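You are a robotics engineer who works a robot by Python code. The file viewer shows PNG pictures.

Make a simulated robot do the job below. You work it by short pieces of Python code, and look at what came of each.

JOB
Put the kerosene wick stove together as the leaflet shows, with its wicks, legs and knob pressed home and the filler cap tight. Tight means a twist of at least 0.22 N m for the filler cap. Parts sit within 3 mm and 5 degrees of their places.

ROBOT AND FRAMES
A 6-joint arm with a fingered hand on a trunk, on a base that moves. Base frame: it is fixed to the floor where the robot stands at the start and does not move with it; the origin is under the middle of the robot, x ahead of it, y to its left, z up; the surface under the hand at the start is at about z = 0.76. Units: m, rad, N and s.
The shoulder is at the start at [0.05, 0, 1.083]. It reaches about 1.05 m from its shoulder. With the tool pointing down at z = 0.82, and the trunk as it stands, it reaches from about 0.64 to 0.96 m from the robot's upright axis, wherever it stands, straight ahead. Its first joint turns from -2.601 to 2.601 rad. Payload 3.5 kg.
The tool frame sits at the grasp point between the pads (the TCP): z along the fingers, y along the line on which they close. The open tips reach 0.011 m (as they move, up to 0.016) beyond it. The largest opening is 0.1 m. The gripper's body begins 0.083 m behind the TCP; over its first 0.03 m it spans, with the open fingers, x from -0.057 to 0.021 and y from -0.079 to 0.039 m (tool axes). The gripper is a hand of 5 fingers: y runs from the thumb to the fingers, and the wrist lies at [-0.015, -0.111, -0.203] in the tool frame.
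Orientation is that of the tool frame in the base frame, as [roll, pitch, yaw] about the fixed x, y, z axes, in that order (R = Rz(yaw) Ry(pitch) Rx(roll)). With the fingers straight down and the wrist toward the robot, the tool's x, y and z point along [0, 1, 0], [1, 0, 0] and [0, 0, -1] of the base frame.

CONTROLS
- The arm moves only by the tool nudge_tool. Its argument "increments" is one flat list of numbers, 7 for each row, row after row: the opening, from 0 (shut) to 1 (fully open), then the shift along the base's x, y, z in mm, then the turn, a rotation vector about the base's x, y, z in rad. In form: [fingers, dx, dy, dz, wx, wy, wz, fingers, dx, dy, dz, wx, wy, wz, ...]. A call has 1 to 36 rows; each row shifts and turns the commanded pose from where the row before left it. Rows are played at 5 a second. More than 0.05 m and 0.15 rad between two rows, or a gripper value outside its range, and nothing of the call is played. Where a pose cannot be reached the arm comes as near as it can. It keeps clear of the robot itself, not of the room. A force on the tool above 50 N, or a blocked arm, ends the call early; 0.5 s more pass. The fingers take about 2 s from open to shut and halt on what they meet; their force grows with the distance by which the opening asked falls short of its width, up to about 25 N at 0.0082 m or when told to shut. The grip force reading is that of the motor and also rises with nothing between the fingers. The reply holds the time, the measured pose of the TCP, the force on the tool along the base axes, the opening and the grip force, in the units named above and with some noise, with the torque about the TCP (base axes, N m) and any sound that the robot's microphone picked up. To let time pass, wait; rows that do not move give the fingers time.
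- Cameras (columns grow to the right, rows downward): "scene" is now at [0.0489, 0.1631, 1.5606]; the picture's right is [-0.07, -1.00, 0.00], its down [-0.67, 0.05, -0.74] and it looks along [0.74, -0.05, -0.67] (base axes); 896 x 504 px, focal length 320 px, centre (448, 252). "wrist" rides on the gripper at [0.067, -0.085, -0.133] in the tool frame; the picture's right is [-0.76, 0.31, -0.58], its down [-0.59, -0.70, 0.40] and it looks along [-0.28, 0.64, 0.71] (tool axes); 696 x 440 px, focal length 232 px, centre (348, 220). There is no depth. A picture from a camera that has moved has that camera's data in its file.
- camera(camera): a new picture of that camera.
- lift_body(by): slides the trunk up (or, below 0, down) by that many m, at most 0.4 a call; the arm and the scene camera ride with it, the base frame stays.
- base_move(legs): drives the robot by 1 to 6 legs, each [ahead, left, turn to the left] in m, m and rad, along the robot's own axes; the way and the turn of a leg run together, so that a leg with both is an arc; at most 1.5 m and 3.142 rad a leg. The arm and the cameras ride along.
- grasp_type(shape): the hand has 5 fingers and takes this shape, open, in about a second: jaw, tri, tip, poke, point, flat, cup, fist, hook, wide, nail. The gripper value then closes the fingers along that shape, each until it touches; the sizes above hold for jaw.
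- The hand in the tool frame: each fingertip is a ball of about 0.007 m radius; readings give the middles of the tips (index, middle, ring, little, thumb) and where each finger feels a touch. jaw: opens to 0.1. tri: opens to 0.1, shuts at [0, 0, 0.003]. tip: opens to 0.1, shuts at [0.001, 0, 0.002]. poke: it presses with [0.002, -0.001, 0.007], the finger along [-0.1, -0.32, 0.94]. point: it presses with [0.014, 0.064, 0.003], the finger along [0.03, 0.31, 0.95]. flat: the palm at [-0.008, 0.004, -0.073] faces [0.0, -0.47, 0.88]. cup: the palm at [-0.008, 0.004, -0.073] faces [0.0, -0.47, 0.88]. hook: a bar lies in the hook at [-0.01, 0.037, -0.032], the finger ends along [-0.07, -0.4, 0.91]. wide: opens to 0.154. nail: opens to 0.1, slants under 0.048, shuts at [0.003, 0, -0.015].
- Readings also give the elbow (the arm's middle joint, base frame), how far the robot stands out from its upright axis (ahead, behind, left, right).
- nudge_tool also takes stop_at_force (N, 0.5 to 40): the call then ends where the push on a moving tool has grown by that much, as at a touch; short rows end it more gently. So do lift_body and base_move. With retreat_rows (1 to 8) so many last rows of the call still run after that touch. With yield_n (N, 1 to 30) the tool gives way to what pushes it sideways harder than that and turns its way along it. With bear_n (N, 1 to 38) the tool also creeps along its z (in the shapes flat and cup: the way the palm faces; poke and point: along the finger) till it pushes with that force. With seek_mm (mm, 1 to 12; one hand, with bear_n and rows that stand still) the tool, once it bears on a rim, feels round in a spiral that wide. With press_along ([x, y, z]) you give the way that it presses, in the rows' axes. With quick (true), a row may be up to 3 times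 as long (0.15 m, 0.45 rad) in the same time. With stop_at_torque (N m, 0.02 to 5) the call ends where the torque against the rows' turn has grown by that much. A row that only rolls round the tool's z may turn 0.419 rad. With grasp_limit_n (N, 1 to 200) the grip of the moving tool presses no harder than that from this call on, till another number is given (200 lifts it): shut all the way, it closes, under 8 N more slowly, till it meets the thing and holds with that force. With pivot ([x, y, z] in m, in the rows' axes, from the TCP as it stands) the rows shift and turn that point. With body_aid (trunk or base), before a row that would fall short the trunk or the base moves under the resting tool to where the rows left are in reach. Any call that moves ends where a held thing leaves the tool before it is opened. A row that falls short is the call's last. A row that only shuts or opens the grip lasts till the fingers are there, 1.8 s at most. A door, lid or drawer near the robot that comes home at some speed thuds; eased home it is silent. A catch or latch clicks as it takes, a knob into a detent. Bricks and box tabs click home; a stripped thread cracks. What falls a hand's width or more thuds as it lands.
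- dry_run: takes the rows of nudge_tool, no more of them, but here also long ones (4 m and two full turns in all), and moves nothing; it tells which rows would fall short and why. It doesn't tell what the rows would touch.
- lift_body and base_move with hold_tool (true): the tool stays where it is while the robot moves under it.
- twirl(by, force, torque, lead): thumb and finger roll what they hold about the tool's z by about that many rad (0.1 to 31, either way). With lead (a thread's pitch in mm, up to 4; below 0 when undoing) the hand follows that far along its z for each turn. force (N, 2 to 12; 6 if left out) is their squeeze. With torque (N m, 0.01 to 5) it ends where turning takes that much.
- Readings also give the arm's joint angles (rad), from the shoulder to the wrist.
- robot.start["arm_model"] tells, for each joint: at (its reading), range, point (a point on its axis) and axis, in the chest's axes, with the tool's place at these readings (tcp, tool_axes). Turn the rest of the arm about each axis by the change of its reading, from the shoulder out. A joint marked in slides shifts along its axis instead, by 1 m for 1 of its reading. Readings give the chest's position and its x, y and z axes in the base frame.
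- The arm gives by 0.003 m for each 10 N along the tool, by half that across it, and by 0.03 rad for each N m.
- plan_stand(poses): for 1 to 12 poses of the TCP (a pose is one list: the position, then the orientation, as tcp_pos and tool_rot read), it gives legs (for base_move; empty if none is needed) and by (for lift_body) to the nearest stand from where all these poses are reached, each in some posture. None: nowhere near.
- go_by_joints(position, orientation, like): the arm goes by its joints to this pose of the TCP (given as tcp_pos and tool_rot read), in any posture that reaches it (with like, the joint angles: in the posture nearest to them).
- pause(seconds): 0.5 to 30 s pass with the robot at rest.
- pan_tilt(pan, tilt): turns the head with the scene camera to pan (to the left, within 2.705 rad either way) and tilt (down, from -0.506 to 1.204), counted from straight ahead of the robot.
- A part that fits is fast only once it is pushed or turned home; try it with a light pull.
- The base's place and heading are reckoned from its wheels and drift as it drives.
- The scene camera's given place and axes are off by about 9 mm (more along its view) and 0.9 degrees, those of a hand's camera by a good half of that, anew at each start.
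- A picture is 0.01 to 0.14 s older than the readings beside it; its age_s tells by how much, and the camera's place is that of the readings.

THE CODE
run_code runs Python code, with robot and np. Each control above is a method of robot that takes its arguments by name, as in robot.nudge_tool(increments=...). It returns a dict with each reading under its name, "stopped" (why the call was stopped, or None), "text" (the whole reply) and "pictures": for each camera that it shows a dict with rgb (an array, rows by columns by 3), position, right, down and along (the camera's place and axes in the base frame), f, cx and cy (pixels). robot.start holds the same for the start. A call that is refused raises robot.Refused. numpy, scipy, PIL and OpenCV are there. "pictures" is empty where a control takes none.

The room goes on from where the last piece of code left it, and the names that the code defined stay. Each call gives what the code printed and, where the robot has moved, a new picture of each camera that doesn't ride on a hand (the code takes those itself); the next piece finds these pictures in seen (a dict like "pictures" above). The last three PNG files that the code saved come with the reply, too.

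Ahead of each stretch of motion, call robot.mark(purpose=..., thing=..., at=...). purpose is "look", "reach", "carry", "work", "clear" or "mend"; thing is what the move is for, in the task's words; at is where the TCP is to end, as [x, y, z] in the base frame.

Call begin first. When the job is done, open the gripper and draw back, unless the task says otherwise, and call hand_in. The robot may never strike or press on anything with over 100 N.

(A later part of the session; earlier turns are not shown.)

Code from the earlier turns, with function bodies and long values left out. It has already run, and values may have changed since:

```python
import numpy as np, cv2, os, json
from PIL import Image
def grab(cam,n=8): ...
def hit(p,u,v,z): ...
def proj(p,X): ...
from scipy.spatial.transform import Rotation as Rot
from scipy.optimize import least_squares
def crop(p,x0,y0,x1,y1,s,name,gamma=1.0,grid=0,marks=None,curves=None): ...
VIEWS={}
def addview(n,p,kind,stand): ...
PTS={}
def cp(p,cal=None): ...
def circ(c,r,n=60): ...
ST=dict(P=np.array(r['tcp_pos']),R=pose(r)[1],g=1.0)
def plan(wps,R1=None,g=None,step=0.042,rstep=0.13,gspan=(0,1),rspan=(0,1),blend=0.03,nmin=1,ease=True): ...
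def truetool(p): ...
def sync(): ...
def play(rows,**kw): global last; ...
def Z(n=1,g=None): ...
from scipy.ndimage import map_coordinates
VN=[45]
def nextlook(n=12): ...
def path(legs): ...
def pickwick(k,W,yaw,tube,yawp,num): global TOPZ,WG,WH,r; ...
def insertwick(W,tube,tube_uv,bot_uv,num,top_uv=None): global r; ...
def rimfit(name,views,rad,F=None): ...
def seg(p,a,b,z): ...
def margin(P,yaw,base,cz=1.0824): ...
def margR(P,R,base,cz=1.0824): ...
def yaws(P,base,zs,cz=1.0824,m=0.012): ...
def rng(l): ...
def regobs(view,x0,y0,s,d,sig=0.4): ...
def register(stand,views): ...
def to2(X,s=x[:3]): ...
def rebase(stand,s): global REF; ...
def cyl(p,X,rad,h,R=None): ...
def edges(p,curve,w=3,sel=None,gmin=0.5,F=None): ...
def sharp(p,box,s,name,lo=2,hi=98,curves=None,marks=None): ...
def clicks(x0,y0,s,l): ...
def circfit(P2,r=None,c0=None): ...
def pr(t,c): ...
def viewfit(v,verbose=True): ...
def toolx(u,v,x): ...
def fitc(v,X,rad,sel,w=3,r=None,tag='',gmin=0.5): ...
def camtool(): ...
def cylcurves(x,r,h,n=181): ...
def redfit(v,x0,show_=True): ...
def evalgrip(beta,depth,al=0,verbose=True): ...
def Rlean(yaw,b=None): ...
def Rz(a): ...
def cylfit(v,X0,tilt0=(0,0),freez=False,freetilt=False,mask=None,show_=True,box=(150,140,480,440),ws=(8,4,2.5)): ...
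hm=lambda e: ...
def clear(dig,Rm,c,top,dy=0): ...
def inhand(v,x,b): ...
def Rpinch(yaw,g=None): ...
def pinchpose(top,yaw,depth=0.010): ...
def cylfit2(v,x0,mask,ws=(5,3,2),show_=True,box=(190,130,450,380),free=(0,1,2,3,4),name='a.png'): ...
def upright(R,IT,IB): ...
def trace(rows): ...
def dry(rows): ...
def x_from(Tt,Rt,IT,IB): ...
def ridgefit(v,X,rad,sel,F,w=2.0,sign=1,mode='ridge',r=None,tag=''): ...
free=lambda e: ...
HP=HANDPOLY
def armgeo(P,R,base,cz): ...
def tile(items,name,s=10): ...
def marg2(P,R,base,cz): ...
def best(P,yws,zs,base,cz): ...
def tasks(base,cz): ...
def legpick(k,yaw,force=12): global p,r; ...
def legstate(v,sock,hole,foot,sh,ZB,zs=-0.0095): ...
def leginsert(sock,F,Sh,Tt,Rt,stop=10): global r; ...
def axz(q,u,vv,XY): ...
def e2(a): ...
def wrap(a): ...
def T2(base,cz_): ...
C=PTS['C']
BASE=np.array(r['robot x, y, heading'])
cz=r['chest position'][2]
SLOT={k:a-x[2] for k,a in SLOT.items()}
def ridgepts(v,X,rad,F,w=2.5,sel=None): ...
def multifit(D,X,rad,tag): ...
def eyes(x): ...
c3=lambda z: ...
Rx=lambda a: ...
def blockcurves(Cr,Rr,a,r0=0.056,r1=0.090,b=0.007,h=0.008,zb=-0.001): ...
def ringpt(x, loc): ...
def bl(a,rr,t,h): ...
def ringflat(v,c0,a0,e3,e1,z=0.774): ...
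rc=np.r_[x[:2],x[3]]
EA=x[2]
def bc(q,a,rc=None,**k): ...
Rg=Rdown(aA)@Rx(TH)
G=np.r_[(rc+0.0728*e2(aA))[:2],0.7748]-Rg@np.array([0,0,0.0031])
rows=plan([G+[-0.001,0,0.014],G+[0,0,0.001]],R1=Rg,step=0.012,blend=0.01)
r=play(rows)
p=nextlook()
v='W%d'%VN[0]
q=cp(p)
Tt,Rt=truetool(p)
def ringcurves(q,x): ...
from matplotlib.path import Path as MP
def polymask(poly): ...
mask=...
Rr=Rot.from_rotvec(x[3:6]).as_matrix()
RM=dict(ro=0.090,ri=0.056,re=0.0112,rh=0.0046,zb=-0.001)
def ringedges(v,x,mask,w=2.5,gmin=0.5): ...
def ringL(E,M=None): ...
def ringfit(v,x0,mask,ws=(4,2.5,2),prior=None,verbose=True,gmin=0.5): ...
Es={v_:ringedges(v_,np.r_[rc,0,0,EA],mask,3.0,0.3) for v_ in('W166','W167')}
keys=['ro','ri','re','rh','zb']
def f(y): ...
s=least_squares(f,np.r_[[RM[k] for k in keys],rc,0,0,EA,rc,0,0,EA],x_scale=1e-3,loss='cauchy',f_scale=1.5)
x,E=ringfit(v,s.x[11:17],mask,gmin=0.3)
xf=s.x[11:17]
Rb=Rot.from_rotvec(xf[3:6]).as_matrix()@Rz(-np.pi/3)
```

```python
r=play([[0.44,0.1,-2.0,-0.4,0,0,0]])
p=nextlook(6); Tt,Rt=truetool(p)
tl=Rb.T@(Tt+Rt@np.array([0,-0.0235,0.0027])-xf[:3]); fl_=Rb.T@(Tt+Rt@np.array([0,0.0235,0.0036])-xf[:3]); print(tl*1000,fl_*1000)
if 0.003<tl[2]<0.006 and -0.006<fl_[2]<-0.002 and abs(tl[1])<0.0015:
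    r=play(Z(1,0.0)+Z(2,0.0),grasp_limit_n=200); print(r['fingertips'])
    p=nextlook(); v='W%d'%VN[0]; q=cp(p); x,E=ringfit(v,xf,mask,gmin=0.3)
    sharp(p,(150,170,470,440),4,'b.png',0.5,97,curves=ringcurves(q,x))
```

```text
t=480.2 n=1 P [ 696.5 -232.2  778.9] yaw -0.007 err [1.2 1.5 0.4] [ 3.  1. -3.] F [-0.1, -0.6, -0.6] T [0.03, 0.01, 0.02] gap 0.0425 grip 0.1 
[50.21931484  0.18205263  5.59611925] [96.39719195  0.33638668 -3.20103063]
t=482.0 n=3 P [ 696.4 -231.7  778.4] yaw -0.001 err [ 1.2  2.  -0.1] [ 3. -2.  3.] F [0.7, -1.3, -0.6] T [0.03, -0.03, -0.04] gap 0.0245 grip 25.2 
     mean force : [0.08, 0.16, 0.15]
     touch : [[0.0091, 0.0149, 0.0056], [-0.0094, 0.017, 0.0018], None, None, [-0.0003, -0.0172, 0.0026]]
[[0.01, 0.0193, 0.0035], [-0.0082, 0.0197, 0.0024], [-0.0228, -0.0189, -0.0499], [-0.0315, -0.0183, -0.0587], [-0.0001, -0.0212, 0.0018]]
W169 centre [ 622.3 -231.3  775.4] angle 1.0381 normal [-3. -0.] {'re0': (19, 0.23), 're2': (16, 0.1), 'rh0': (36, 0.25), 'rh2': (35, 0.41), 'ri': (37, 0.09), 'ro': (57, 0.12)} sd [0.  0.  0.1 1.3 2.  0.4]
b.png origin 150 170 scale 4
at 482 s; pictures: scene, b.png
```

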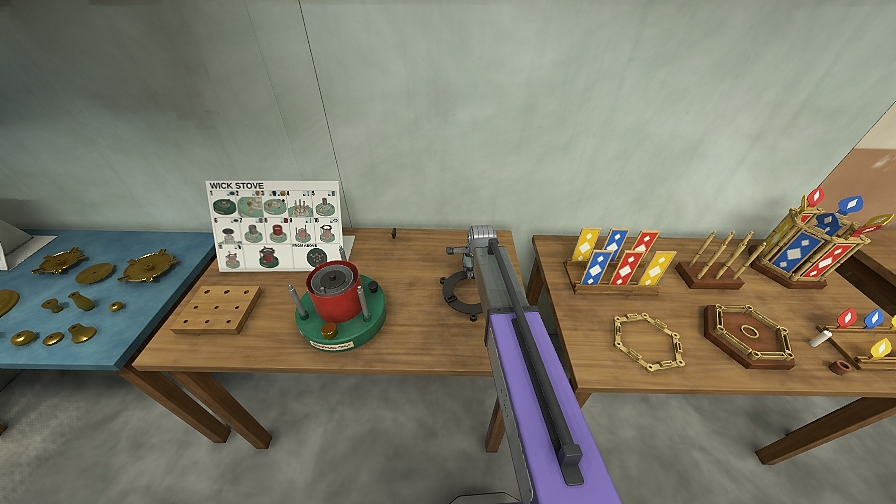

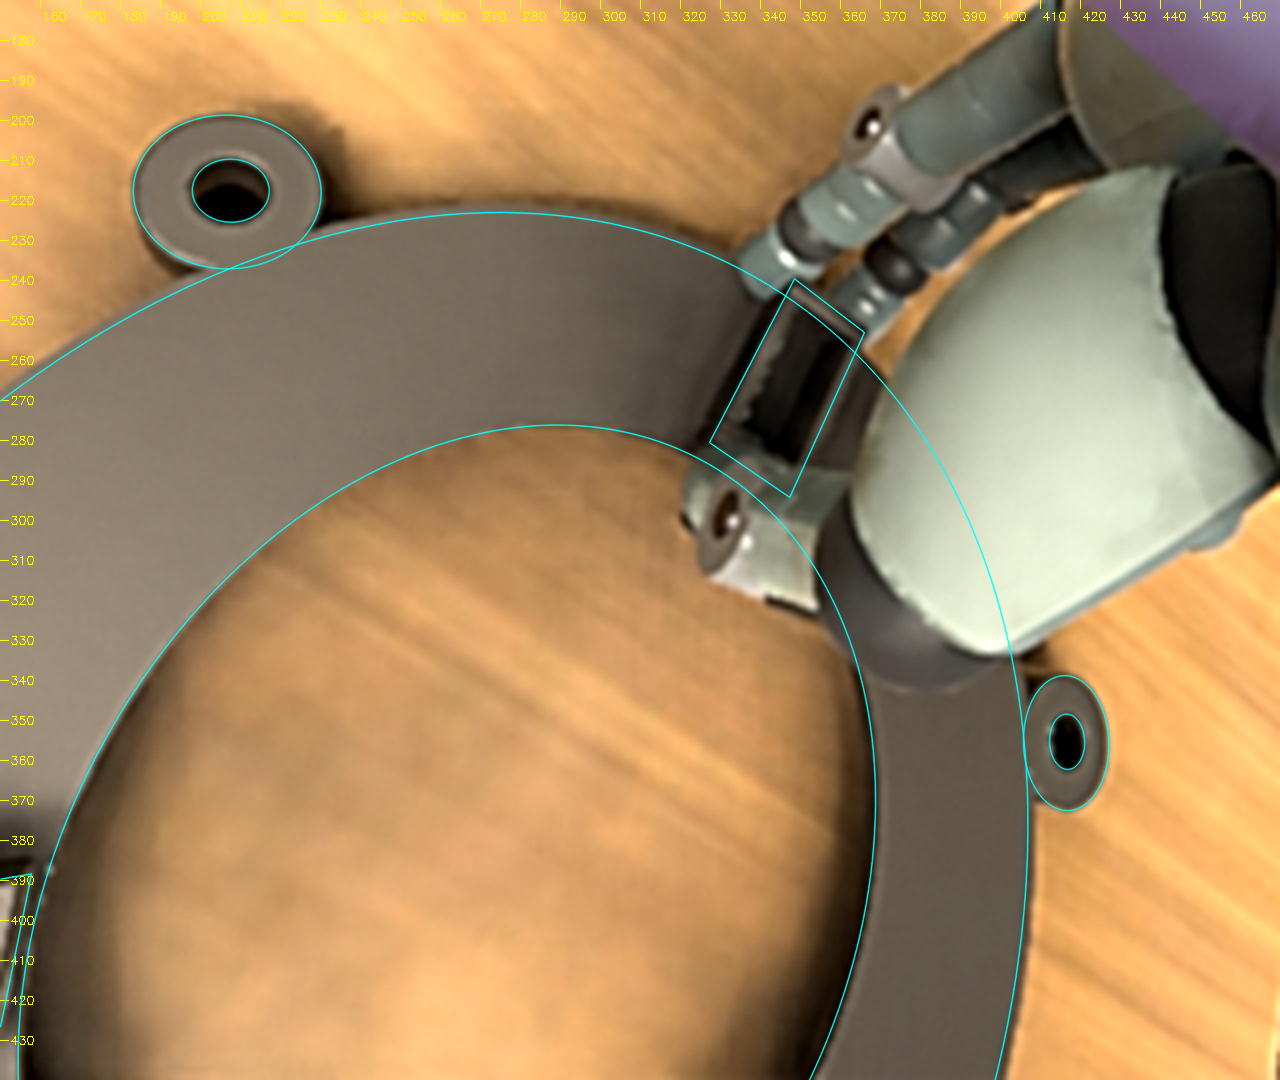

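```python
robot.mark(purpose='carry',thing='ring',at=[float(x_) for x_ in np.r_[(C+0.073*e2(SLOT['fl']))[:2],0.958]])
sync(); ax=ST['R'][:,0]
r=play([[0,0,0,1.5,*(ax*0.02)],[0,0,0,3,*(ax*0.02)],[0,0,0,4,*(ax*0.01)],[0,0,0,2.5,0,0,0]]+Z(2)); print(r['fingertips'])
p=nextlook(); v='W%d'%VN[0]; q=cp(p); Tt,Rt=truetool(p)
x0=x.copy(); x0[2]+=0.009
x,E=ringfit(v,x0,mask,ws=(9,5,3,2),gmin=0.3)
sharp(p,(150,170,470,440),4,'b.png',0.5,97,curves=ringcurves(q,x));
```

```text
t=483.7 n=6 P [ 696.3 -230.6  790.1] yaw -0.000 err [-0.1  1.   0.7] [ 3. -4. -0.] F [-0.5, 0.2, -5.9] T [-0.04, -0.39, -0.03] gap 0.0228 grip 24.9 
     mean force : [-0.1, 0.42, -5.15]
     touch : [[0.007, 0.0152, 0.0052], [-0.0083, 0.0156, 0.0034], None, None, [0.0007, -0.0186, 0.0018]]
[[0.0079, 0.0192, 0.0045], [-0.0086, 0.0187, 0.0027], [-0.0228, -0.0201, -0.0552], [-0.0321, -0.017, -0.0637], [0.0016, -0.0228, 0.0033]]
W170 centre [ 621.2 -228.   782.6] angle 1.0071 normal [-56.  50.] {'re0': (21, 0.2), 're2': (18, 0.1), 'rh0': (36, 0.3), 'rh2': (36, 0.3), 'ri': (27, 0.1), 'ro': (59, 0.1)} sd [0.  0.  0.1 1.5 2.  0.4]
b.png origin 150 170 scale 4
at 484 s; pictures: scene, b.png
```

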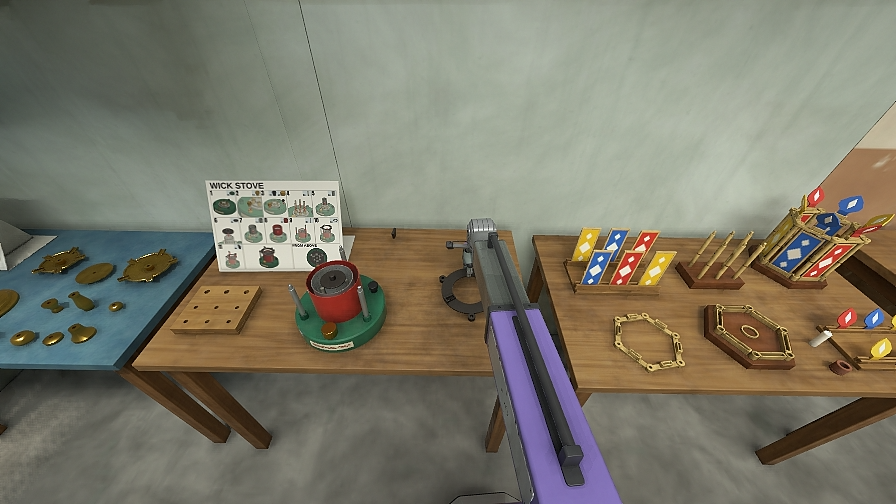

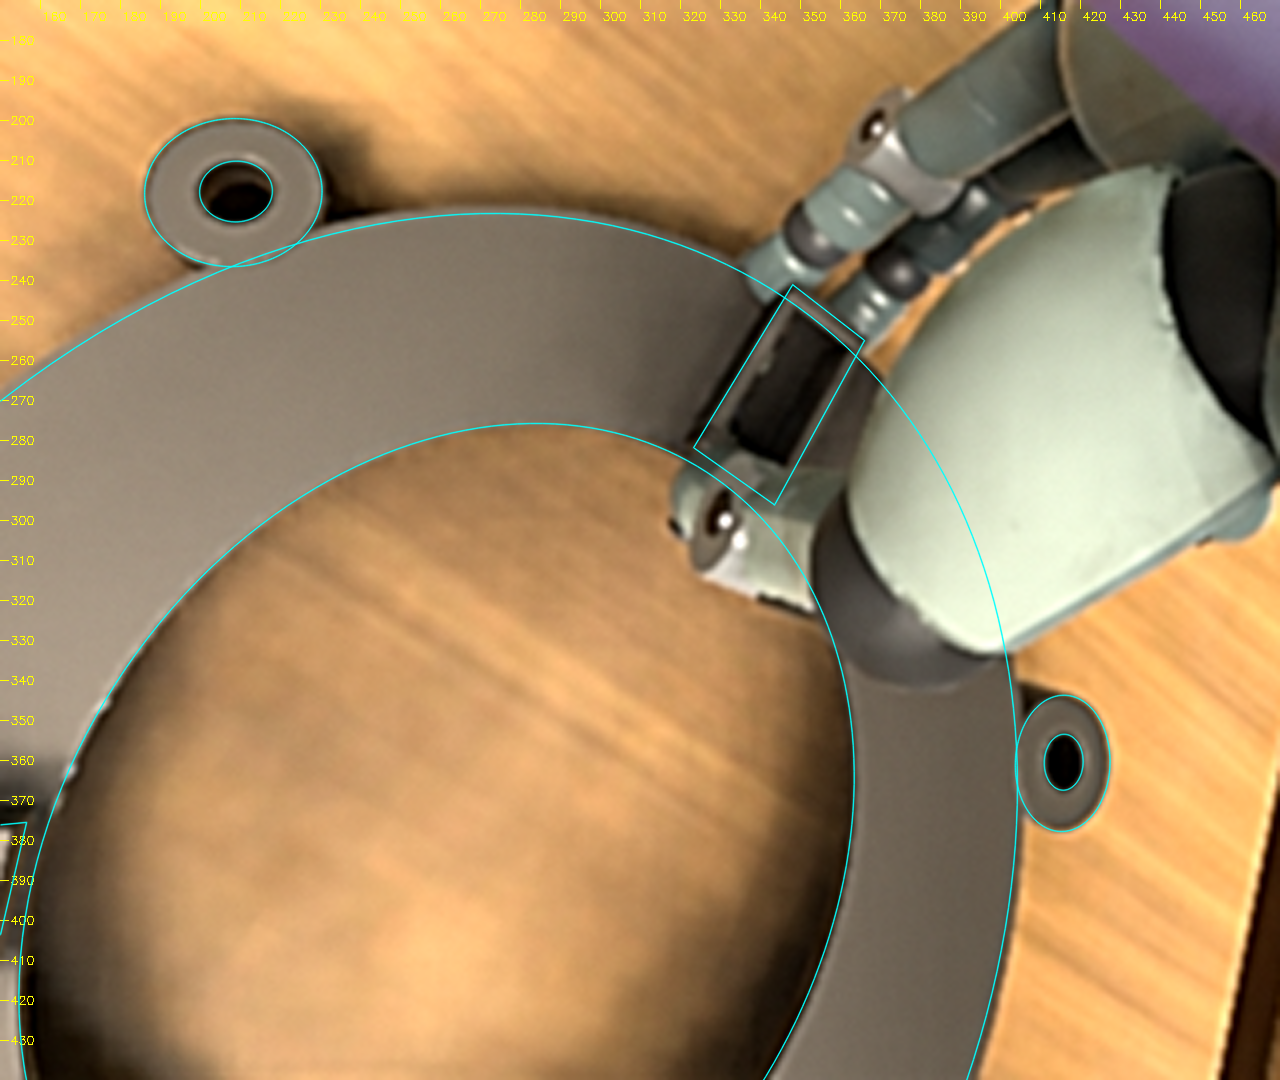

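```python
def inhand(x,p):
    Tt,Rt=truetool(p); Rr=Rot.from_rotvec(x[3:6]).as_matrix(); c=Rt.T@(x[:3]-Tt); Rh=Rt.T@Rr
    Rref=np.array([[0,1,0],[1,0,0],[0,0,-1.]])@Rz(np.pi/3)
    print('   in hand: centre',(c*1000).round(1),'rot',(Rot.from_matrix(Rh@Rref.T).as_rotvec()*1000).round(0)); return c,Rh
def fromhand(c,Rh,p):
    Tt,Rt=truetool(p); return np.r_[Tt+Rt@c,Rot.from_matrix(Rt@Rh).as_rotvec()]
def levelrot(x):
    n=Rot.from_rotvec(x[3:6]).as_matrix()[:,2]; a=np.cross(n,[0,0,1.]); return a
x169,_=ringfit('W169',xf,mask,gmin=0.3,verbose=False); inhand(x169,VIEWS['W169'])
ch,Rh=inhand(x,p); w=levelrot(x); print(w)
r=play([[0,0,0,4,*(w*0.2)],[0,0,0,7,*(w*0.4)],[0,0,0,7,*(w*0.3)],[0,0,0,4,*(w*0.1)]]); print(r['fingertips'])
p=nextlook(); v='W%d'%VN[0]; q=cp(p)
x,E=ringfit(v,fromhand(ch,Rh,p),mask,ws=(9,5,3,2),gmin=0.3); ch,Rh=inhand(x,p)
sharp(p,(150,170,470,440),4,'b.png',0.5,97,curves=ringcurves(q,x));
```

```text
in hand: centre [  0.2 -72.6  15.2] rot [-169.   -2.    8.]
   in hand: centre [  2.5 -71.8  23.1] rot [-268.  -50.   43.]
[ 0.04997519  0.05559866 -0.        ]
t=484.9 n=4 P [ 696.3 -231.6  813. ] yaw 0.011 err [-0.1  0.   1.6] [-2.  3.  0.] F [0.5, -0.2, -3.8] T [-0.03, -0.41, -0.03] gap 0.0228 grip 24.8 
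     touch : [[0.0069, 0.0147, 0.0047], [-0.0084, 0.0151, 0.0043], None, None, [0.0008, -0.0189, 0.0019]]
[[0.0079, 0.0192, 0.0045], [-0.0086, 0.0187, 0.0027], [-0.0228, -0.0201, -0.0552], [-0.0321, -0.017, -0.0637], [-0.0002, -0.0241, 0.0033]]
W171 centre [ 620.9 -231.8  809.7] angle 1.0437 normal [ 3. -2.] {'re0': (21, 0.16), 're2': (17, 0.1), 'rh0': (32, 0.45), 'rh2': (36, 0.4), 'ri': (37, 0.2), 'ro': (60, 0.09)} sd [0.  0.  0.1 1.4 2.1 0.4]
   in hand: centre [ -0.5 -71.7  23.5] rot [-271.  -48.    7.]
b.png origin 150 170 scale 4
at 485 s; pictures: scene, b.png
```

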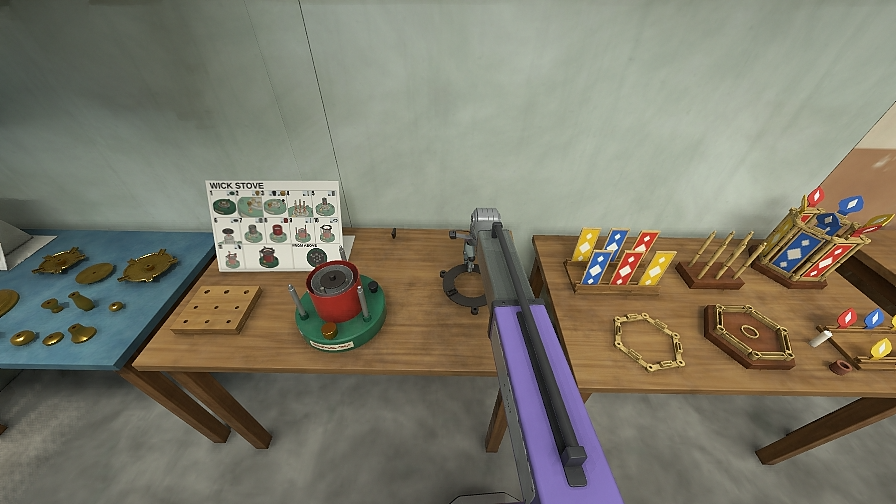

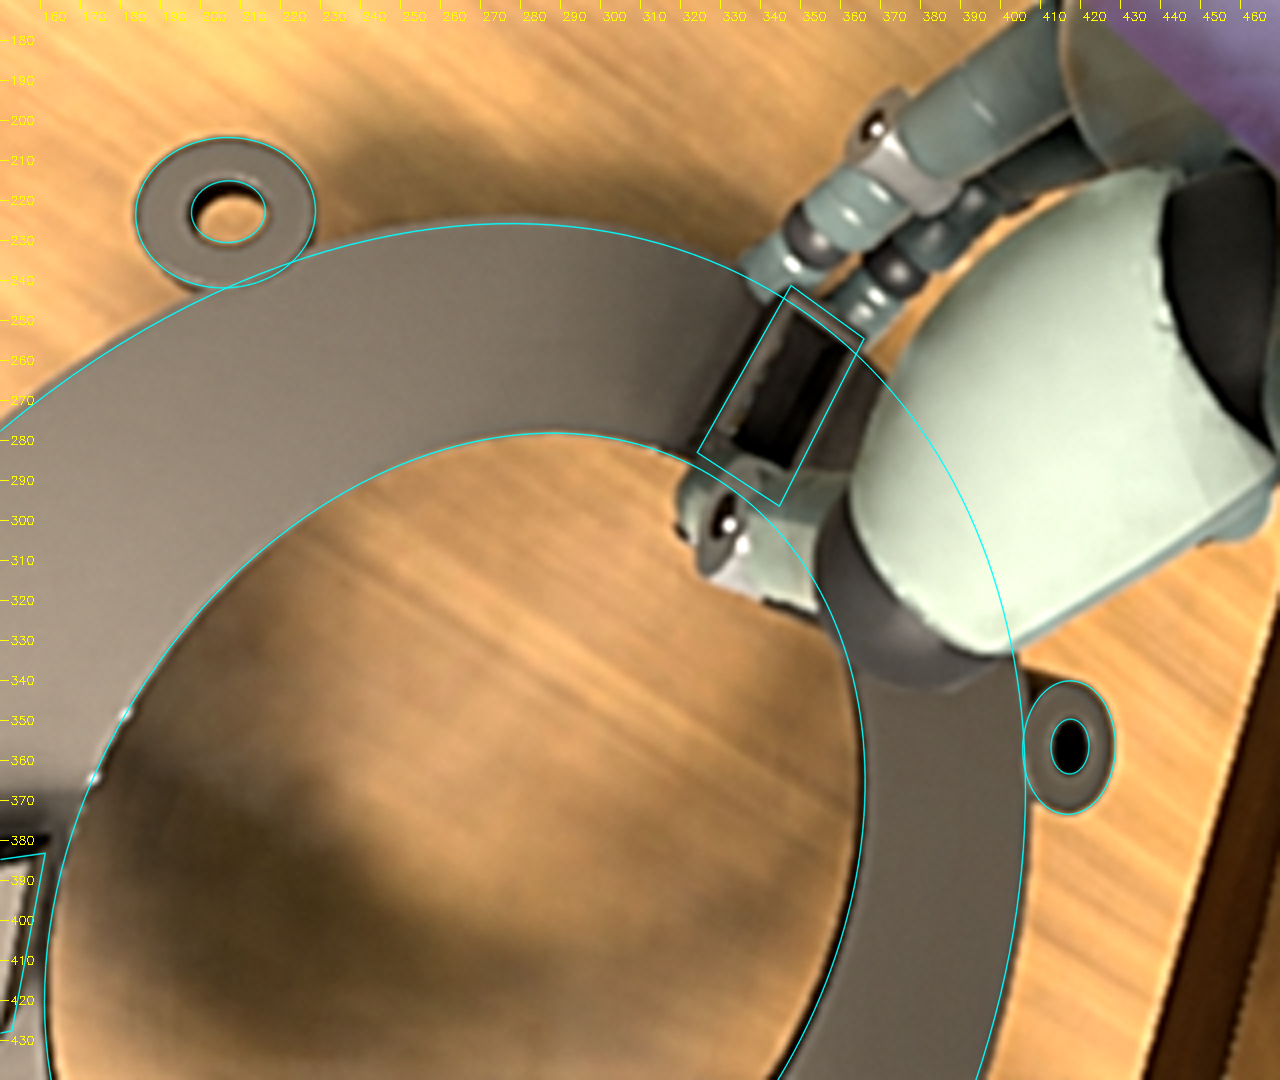

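```python
def toolfor(c,Rr,ch,Rh):
    Rt_=Rr@Rh.T; return c-Rt_@ch,Rt_
PINS=[np.r_[PTS[k][:2],0.954] for k in('Sl','Sr','Sf')]
Cp=np.mean(PINS,0); Ap=np.mean([wrap(np.arctan2(*(P_-Cp)[[1,0]])-2.028-d_) for P_,d_ in zip(PINS,(0,2*np.pi/3,-2*np.pi/3))])+2.028; print(Cp,Ap,[np.linalg.norm(P_-Cp) for P_ in PINS])
Tt,Rt=truetool(p); sync(); dP=ST['P']-Tt; dR=ST['R']@Rt.T
H,Rg=toolfor(np.r_[Cp[:2],0.984],Rz(Ap),ch,Rh); print(H,marg2(H,Rg,BASE,cz))
P0=ST['P'].copy()
rows=plan([P0+[0,0.02,0.12],np.r_[P0[0]-0.02,-0.08,H[2]+0.02],H+[0.01,-0.04,0.015],H],R1=dR@Rg,step=0.024,rstep=0.07,blend=0.06,rspan=(0.2,0.92))
# soften start and end
def soften(rows):
    a=np.array(rows); sp=lambda r_,fs:[[r_[0],*(r_[1:]*f_)] for f_ in fs]
    return sp(a[0],(0.35,0.65))+a[1:-1].tolist()+sp(a[-1],(0.7,0.3))
rows=soften(rows); t=dry(rows); print(len(rows),t)
for P_,R_ in trace(rows)[::2]: print(((P_+R_@ch)*1000).round(0),end=' ')
if 'every row' in t and len(rows)<=36:
    r=play(rows); print(r['fingertips'])
    p=nextlook(); v='W%d'%VN[0]; q=cp(p)
    x,E=ringfit(v,fromhand(ch,Rh,p),mask,ws=(7,4,3,2),gmin=0.3); ch,Rh=inhand(x,p)
    sharp(p,(130,150,470,440),4,'b.png',0.5,97,curves=ringcurves(q,x),marks=[proj(q,P_) for P_ in PINS[::2]])
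    ps=grab('scene',12); addview('SK',ps,'scene',3); ps['off']=VIEWS['SI']['off']; sharp(ps,(275,215,395,335),8,'a.png',0.5,99.5,curves=ringcurves(cp(ps),x))
```

```text
[0.543296   0.15555606 0.954     ] 2.0285358310346235 [np.float64(0.09992759879292734), np.float64(0.09988386396852897), np.float64(0.09980457131703085)]
[0.58483844 0.21845901 0.98747087] 0.031390074694451736
28 every row is in reach
[ 621. -231.  813.] [ 621. -227.  840.] [ 621. -218.  887.] [ 618. -198.  929.] [ 614. -170.  959.] [ 609. -137.  982.] [ 602. -101.  998.] [ 593.  -64. 1003.] [ 583.  -25. 1002.] [ 574.   13. 1001.] [ 566.   53. 1000.] [558.  93. 999.] [548. 136. 991.] [544. 154. 985.] t=491.6 n=28 P [584.4 217.1 985.8] yaw 0.997 err [-0.4 -1.3 -1.6] [ 5.  4. -0.] F [0.4, -0.2, -5.4] T [0.3, -0.27, 0.0] gap 0.0235 grip 24.9 
     touch : [[0.009, 0.0151, 0.0044], [-0.0095, 0.0158, 0.0043], None, None, [0.0022, -0.0184, 0.002]]
[[0.0096, 0.019, 0.0045], [-0.0101, 0.0189, 0.003], [-0.0228, -0.0201, -0.0552], [-0.0321, -0.017, -0.0637], [0.0012, -0.0236, 0.0033]]
W172 centre [540.9 156.5 980.9] angle 2.0027 normal [ -4. -19.] {'re0': (21, 0.18), 're2': (16, 0.11), 'rh0': (36, 0.35), 'rh2': (36, 0.21), 'ri': (33, 0.18), 'ro': (60, 0.13)} sd [0.  0.  0.1 1.3 2.7 0.4]
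   in hand: centre [  2.2 -70.5  24.8] rot [-288.  -42.   32.]
b.png origin 130 150 scale 4
a.png origin 275 215 scale 8
at 492 s; pictures: scene, b.png, a.png
```

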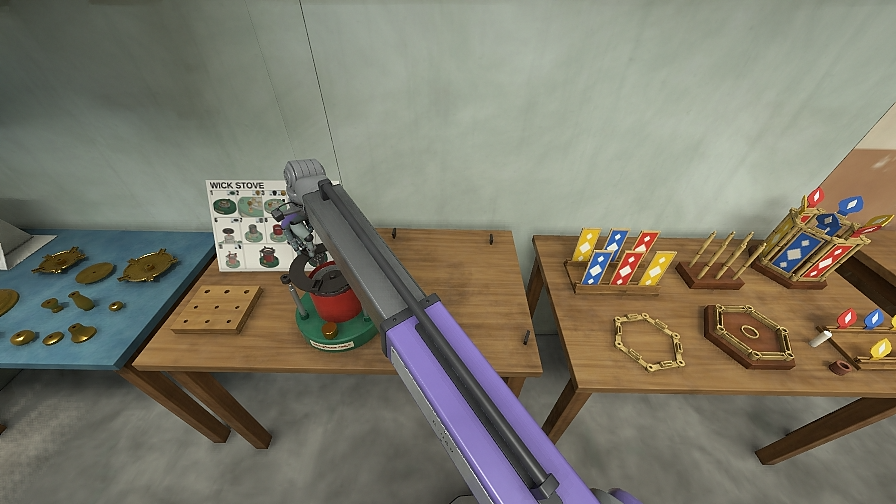

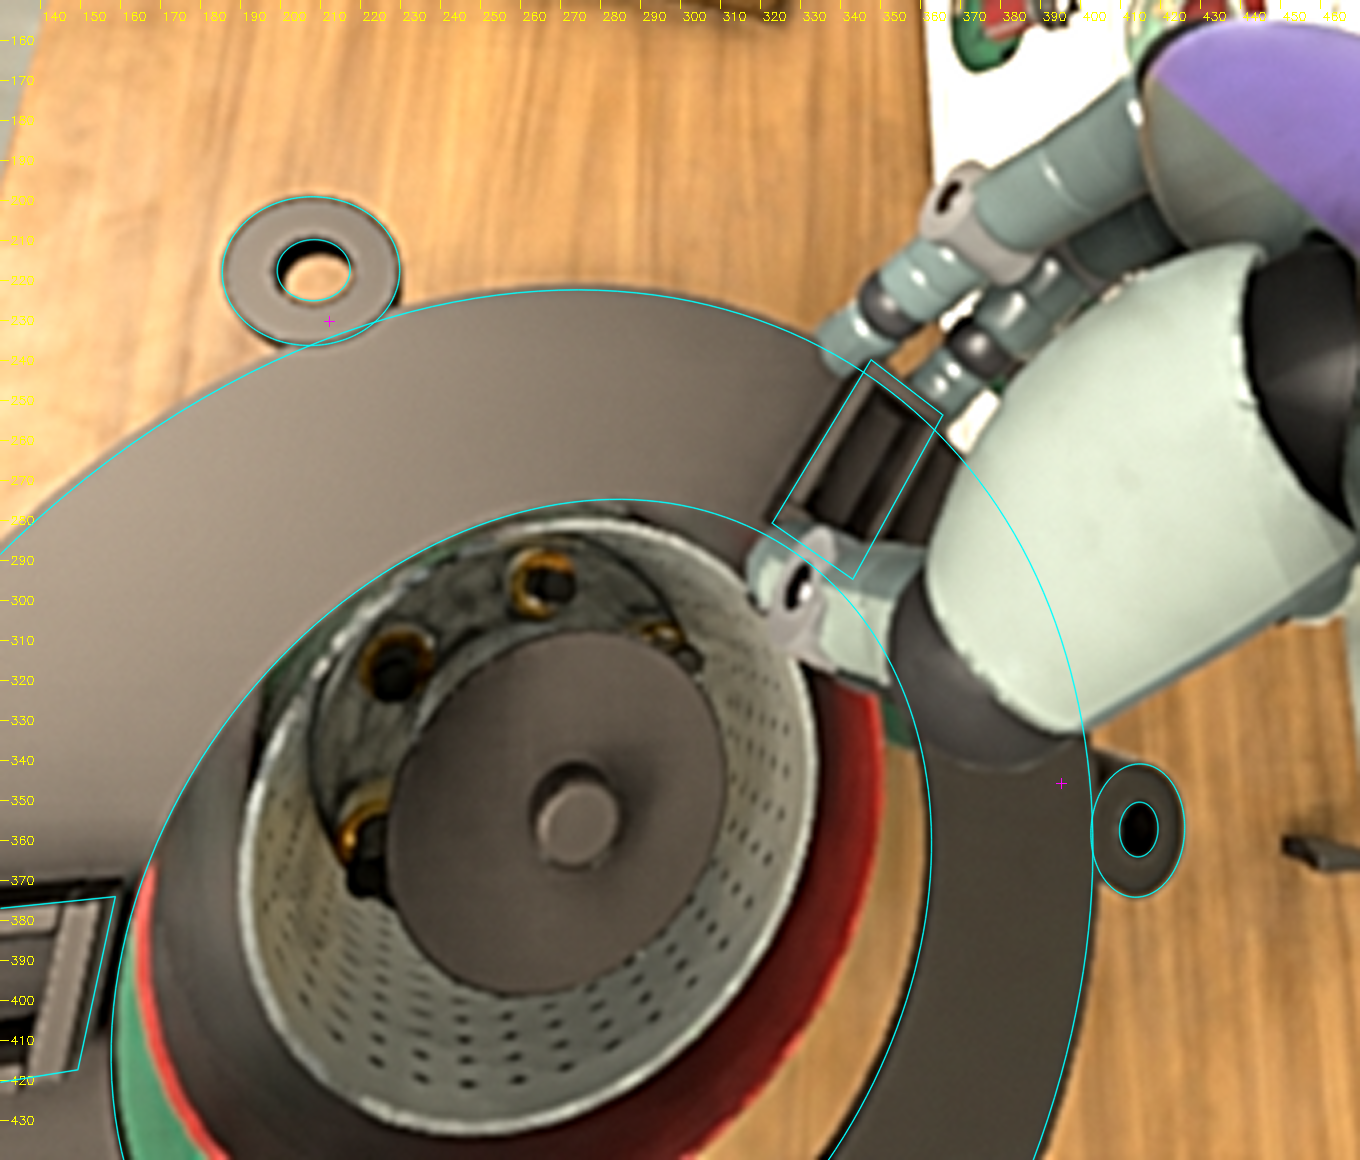

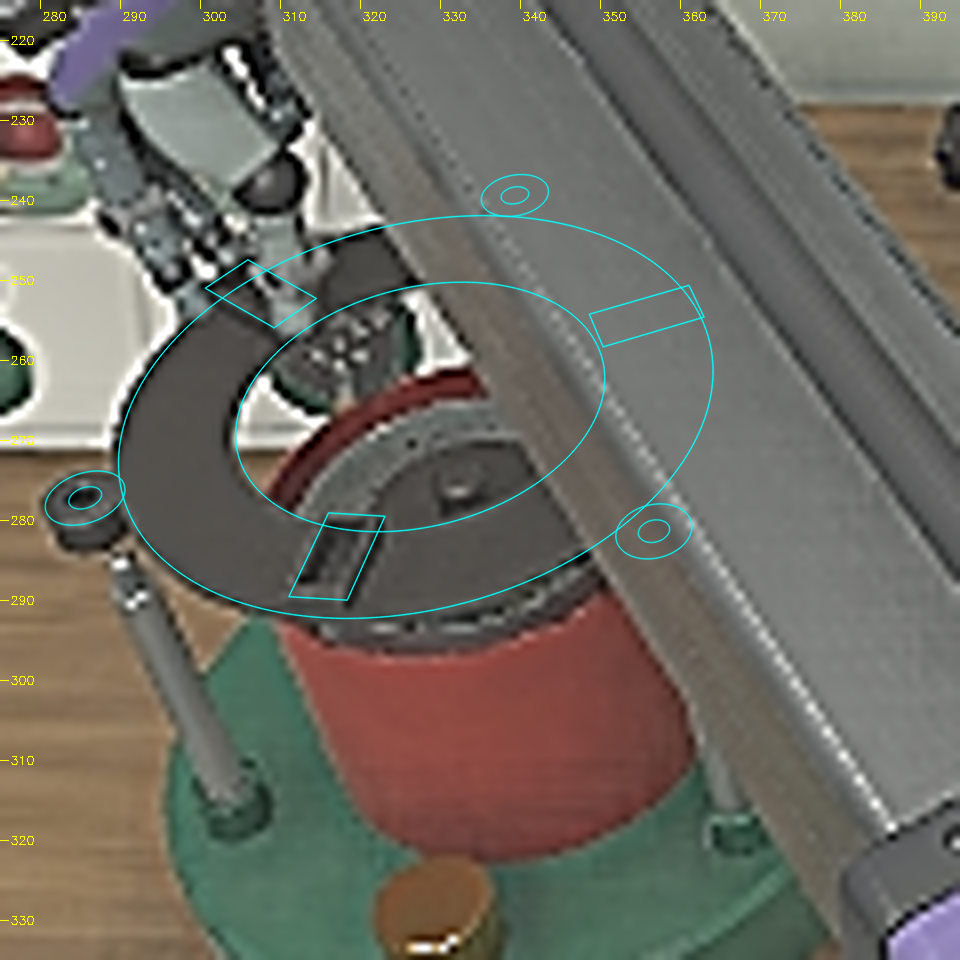

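```python
def pincurves(q,P_,zt=0.954,zs=0.942):
    return [proj(q,circ(np.r_[P_[:2],zs],0.0065,30)),proj(q,circ(np.r_[P_[:2],zt-0.002],0.004,30))]
ims=[]
for v_,ks in(('W146',(0,2)),('W147',(0,2)),('W150',(0,1,2)),('W145',(0,)),('W140',(0,)),('W134',(2,))):
    p_=VIEWS[v_]; q_=cp(p_)
    for k in ks:
        c=proj(q_,PINS[k]-[0,0,0.006]); x0,y0=int(c[0])-16,int(c[1])-16
        a=p_['f32'].copy(); a=a+1.2*(a-cv2.GaussianBlur(a,(0,0),1.5)); qq=dict(p_); qq['f32']=np.clip(a*1.3,0,255)
        ims.append(crop(qq,x0,y0,x0+32,y0+32,10,'t.png',0.8,0,curves=pincurves(q_,PINS[k]))); print(v_,k)
Image.fromarray(np.vstack([np.hstack(ims[:5]),np.hstack(ims[5:])])).save('a.png')
```

```text
t.png origin 168 159 scale 10
W146 0
t.png origin 302 175 scale 10
W146 2
t.png origin 176 58 scale 10
W147 0
t.png origin 351 119 scale 10
W147 2
t.png origin 175 74 scale 10
W150 0
t.png origin 308 254 scale 10
W150 1
t.png origin 343 127 scale 10
W150 2
t.png origin 247 337 scale 10
W145 0
t.png origin 348 243 scale 10
W140 0
t.png origin 303 257 scale 10
W134 2
at 492 s; pictures: t.png, a.png
```

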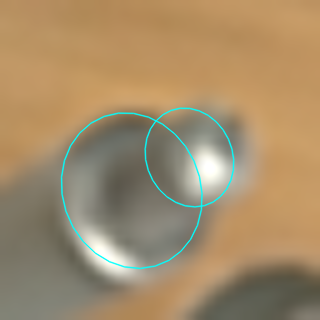

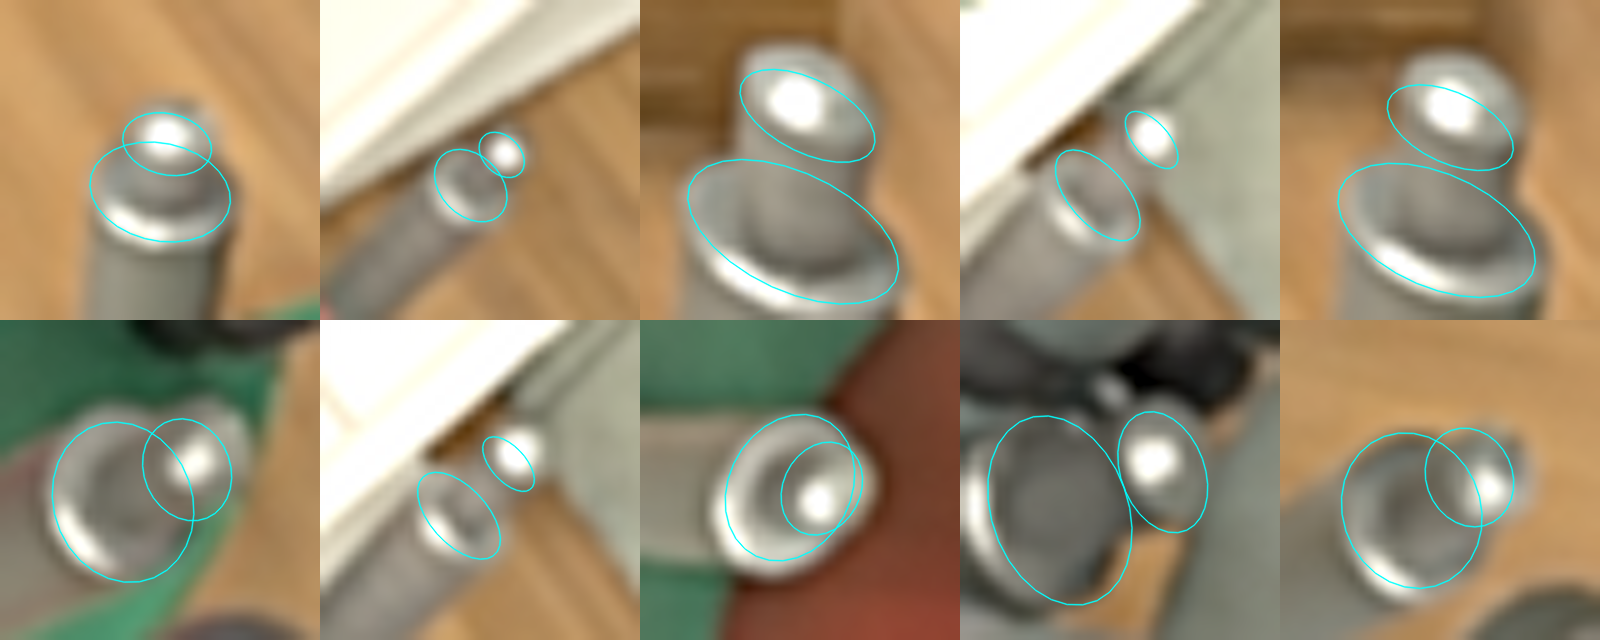

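```python
def rimoff(v_,verbose=True):
    p_=VIEWS[v_]; q_=cp(p_); f_=p_['f32']
    e=ridgepts(v_,np.r_[C[:2]+[-0.0007,0.0007],0.9262],0.0526,f_[...,1],3.0); e=e[mask(e)]
    P3=np.array([hit(q_,*uv,0.9262) for uv in e]); c=circfit(P3[:,:2],None,C[:2])
    e2_=edges(p_,proj(q_,circ(np.r_[C[:2],0.9232],0.034,181)),3,None,0.5); e2_=e2_[mask(e2_)&(e2_[:,1]<436)]; P4=np.array([hit(q_,*uv,0.9232) for uv in e2_]); c2=circfit(P4[:,:2],None,C[:2])
    if verbose: print(v_,'sleeve',len(e),((c[0]-Cp[:2])*1000).round(1),'r %.1f'%(c[1]*1000),'| spreader',len(e2_),((c2[0]-Cp[:2])*1000).round(1),'r %.1f res %.2f'%(c2[1]*1000,c2[2]))
    return c[0]-Cp[:2],c2[0]-Cp[:2]
for v_ in('W145','W146','W147','W150',v): rimoff(v_)
def eyeerr(x,off=np.zeros(2)):
    out=[]
    for a,P_ in zip((0,2*np.pi/3,-2*np.pi/3),PINS):
        b=ringpt(x,0.1*e2(a)+[0,0,-0.013]); out.append(np.r_[b[:2]-P_[:2]-off,b[2]-0.955])
    print('   eye bottoms vs pin tops',(np.array(out)*1000).round(1).tolist()); return np.array(out)
eyeerr(x);
```

```text
W145 sleeve 128 [-0.9  0.5] r 52.4 | spreader 141 [ 0.6 -0.8] r 33.3 res 0.80
W146 sleeve 179 [0.4 0.9] r 52.5 | spreader 173 [ 2.1 -0.3] r 33.5 res 0.57
W147 sleeve 176 [-0.6  0.9] r 52.3 | spreader 180 [ 1.3 -0.2] r 33.5 res 0.40
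W150 sleeve 178 [0.9 1.3] r 52.6 | spreader 160 [2.7 0.1] r 33.6 res 0.31
W172 sleeve 138 [0.4 0.4] r 52.6 | spreader 136 [ 1.4 -0.5] r 33.8 res 0.88
   eye bottoms vs pin tops [[-0.1, 2.3, 14.5], [-4.6, 2.6, 11.1], [-2.3, -1.4, 13.1]]
at 492 s; pictures: none, as the robot has not moved
```

```python
def ringto(x,zt,off=np.array([0,-0.0003]),n=3,g=0):
    """rows that take the ring from pose x to the pins' pose with its top at zt"""
    Tt,Rt=truetool(p); Rr=Rot.from_rotvec(x[3:6]).as_matrix(); ch_=Rt.T@(x[:3]-Tt); Rh_=Rt.T@Rr
    H,Rg=toolfor(np.r_[Cp[:2]+off,zt],Rz(Ap),ch_,Rh_); d=(H-Tt)*1000; w=Rot.from_matrix(Rg@Rt.T).as_rotvec()
    fs={1:[1],2:[.5,.5],3:[.3,.45,.25],4:[.2,.35,.3,.15]}[n]; return [[g,*(d*f_),*(w*f_)] for f_ in fs]
def ringlook():
    global p,v,q,x,ch,Rh
    p=nextlook(); v='W%d'%VN[0]; q=cp(p)
    x,E=ringfit(v,fromhand(ch,Rh,p),mask,ws=(6,4,3,2),gmin=0.3); ch,Rh=inhand(x,p); rimoff(v); return eyeerr(x,np.array([0,-0.0003]))
r=play(ringto(x,0.9715,n=4)); e=ringlook()
sharp(p,(175,185,245,250),12,'b.png',0.5,99,curves=ringcurves(q,x)+pincurves(q,PINS[0]));
sharp(p,(175,185,245,250),12,'a.png',0.5,99);
```

```text
t=492.8 n=4 P [585.3 217.3 974.7] yaw 1.019 err [-0.4 -1.1 -2.1] [ 4.  4. -2.] F [-0.6, -0.2, -5.8] T [0.37, -0.23, 0.0] gap 0.0228 grip 25.5 
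     touch : [[0.0084, 0.0158, 0.0047], [-0.0094, 0.0166, 0.0035], None, None, [-0.0003, -0.0191, 0.0014]]
W173 centre [544.9 154.5 971. ] angle 2.0397 normal [ 3. -3.] {'re0': (21, 0.09), 're2': (17, 0.11), 'rh0': (35, 0.39), 'rh2': (36, 0.21), 'ri': (37, 0.4), 'ro': (56, 0.11)} sd [0.  0.  0.1 1.5 2.6 0.4]
   in hand: centre [  0.3 -70.6  24.7] rot [-289.  -40.   19.]
W173 sleeve 80 [0.5 1. ] r 52.4 | spreader 130 [0.3 0.3] r 35.0 res 0.94
   eye bottoms vs pin tops [[0.5, -1.2, 3.4], [2.3, -1.4, 3.0], [1.8, 0.4, 2.8]]
b.png origin 175 185 scale 12
a.png origin 175 185 scale 12
at 493 s; pictures: scene, b.png, a.png
```

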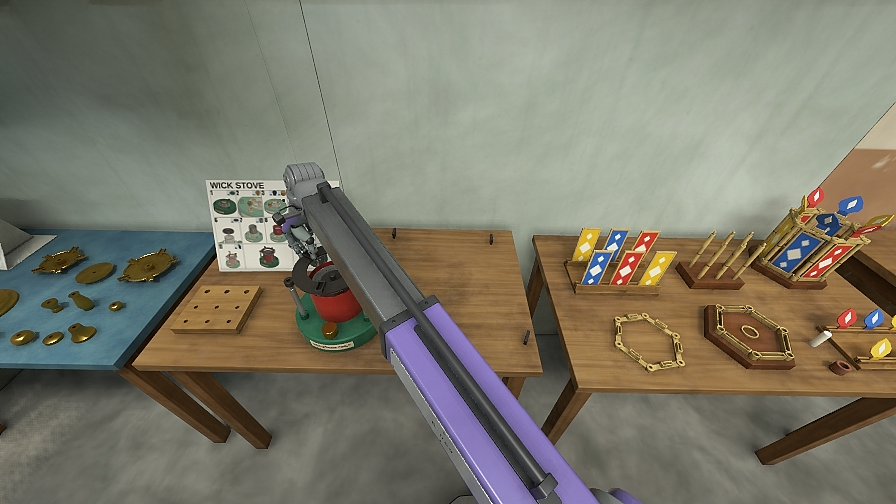

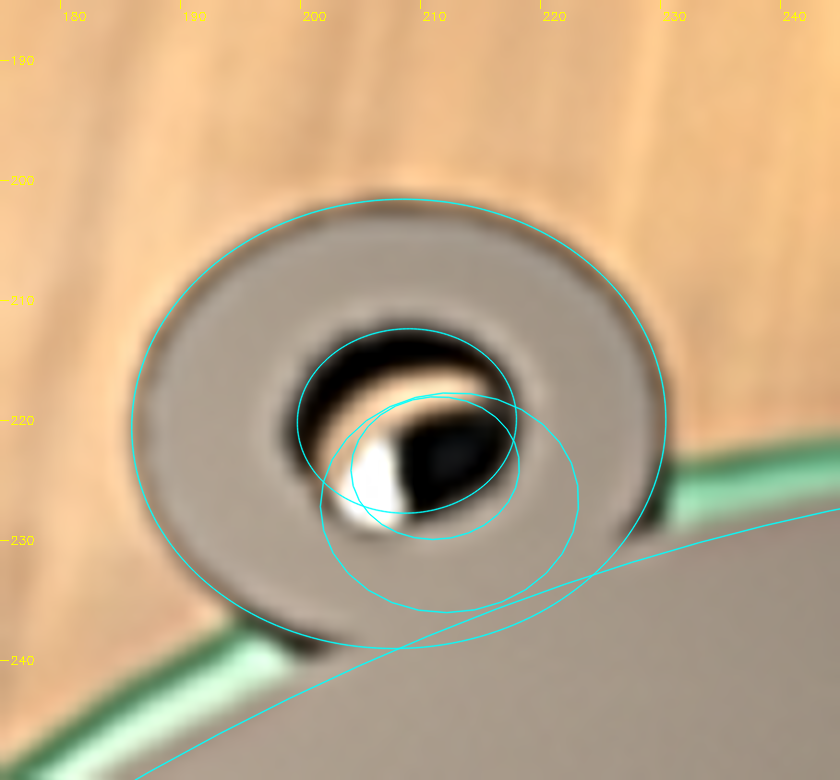

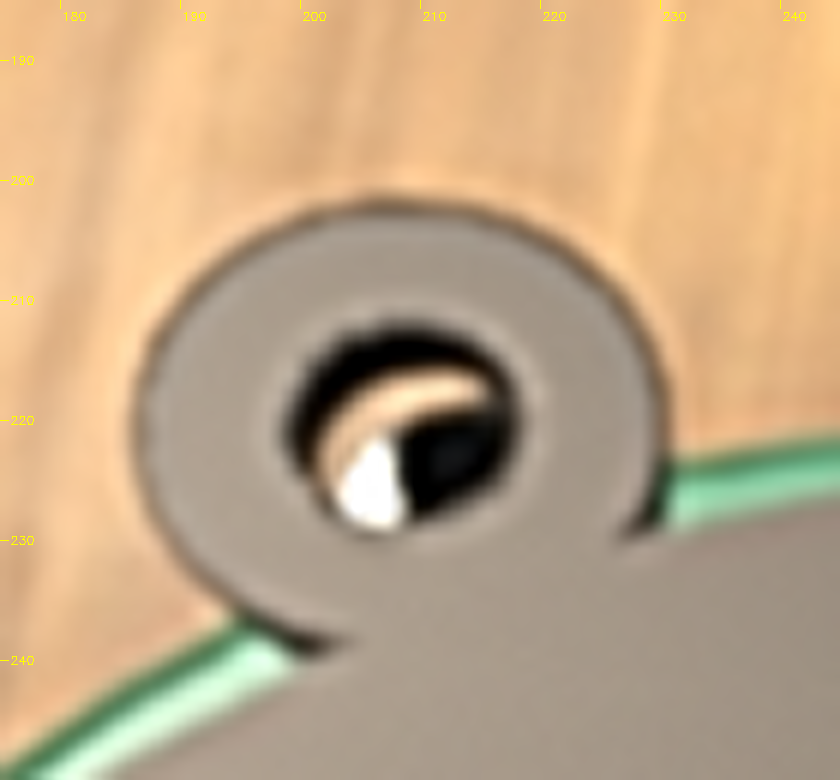

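```python
rows=ringto(x,0.970,off=np.array([0.0001,-0.0007]),n=2)+[[0,0,0,-2.5,0,0,0]]*3
r=play(rows,stop_at_force=4.5); e=ringlook()
sharp(p,(150,170,470,440),4,'b.png',0.5,97,curves=ringcurves(q,x));
```

```text
t=494.1 n=5 P [584.2 218.6 969. ] yaw 1.006 err [-0.6  0.2  0.8] [ 6.  0. -3.] F [1.0, 0.4, -1.5] T [0.3, -0.22, -0.09] gap 0.022 grip 24.7 
     touch : [[0.0079, 0.0163, 0.0049], [-0.0069, 0.016, 0.0055], None, None, [-0.0003, -0.0166, 0.002]]
W174 centre [543.6 156.1 966.6] angle 2.0354 normal [16.  9.] {'re0': (22, 0.08), 're2': (16, 0.11), 'rh0': (34, 0.51), 'rh2': (33, 0.1), 'ri': (34, 0.21), 'ro': (54, 0.12)} sd [0.  0.  0.1 1.3 2.6 0.4]
   in hand: centre [ -0.1 -70.8  23.3] rot [-269.  -31.   11.]
W174 sleeve 65 [0.3 1.3] r 52.7 | spreader 125 [ 1.4 -0.6] r 33.5 res 0.79
   eye bottoms vs pin tops [[-0.6, 0.5, -1.5], [0.5, 0.3, 0.3], [0.3, 1.4, -2.9]]
b.png origin 150 170 scale 4
at 494 s; pictures: scene, b.png
```

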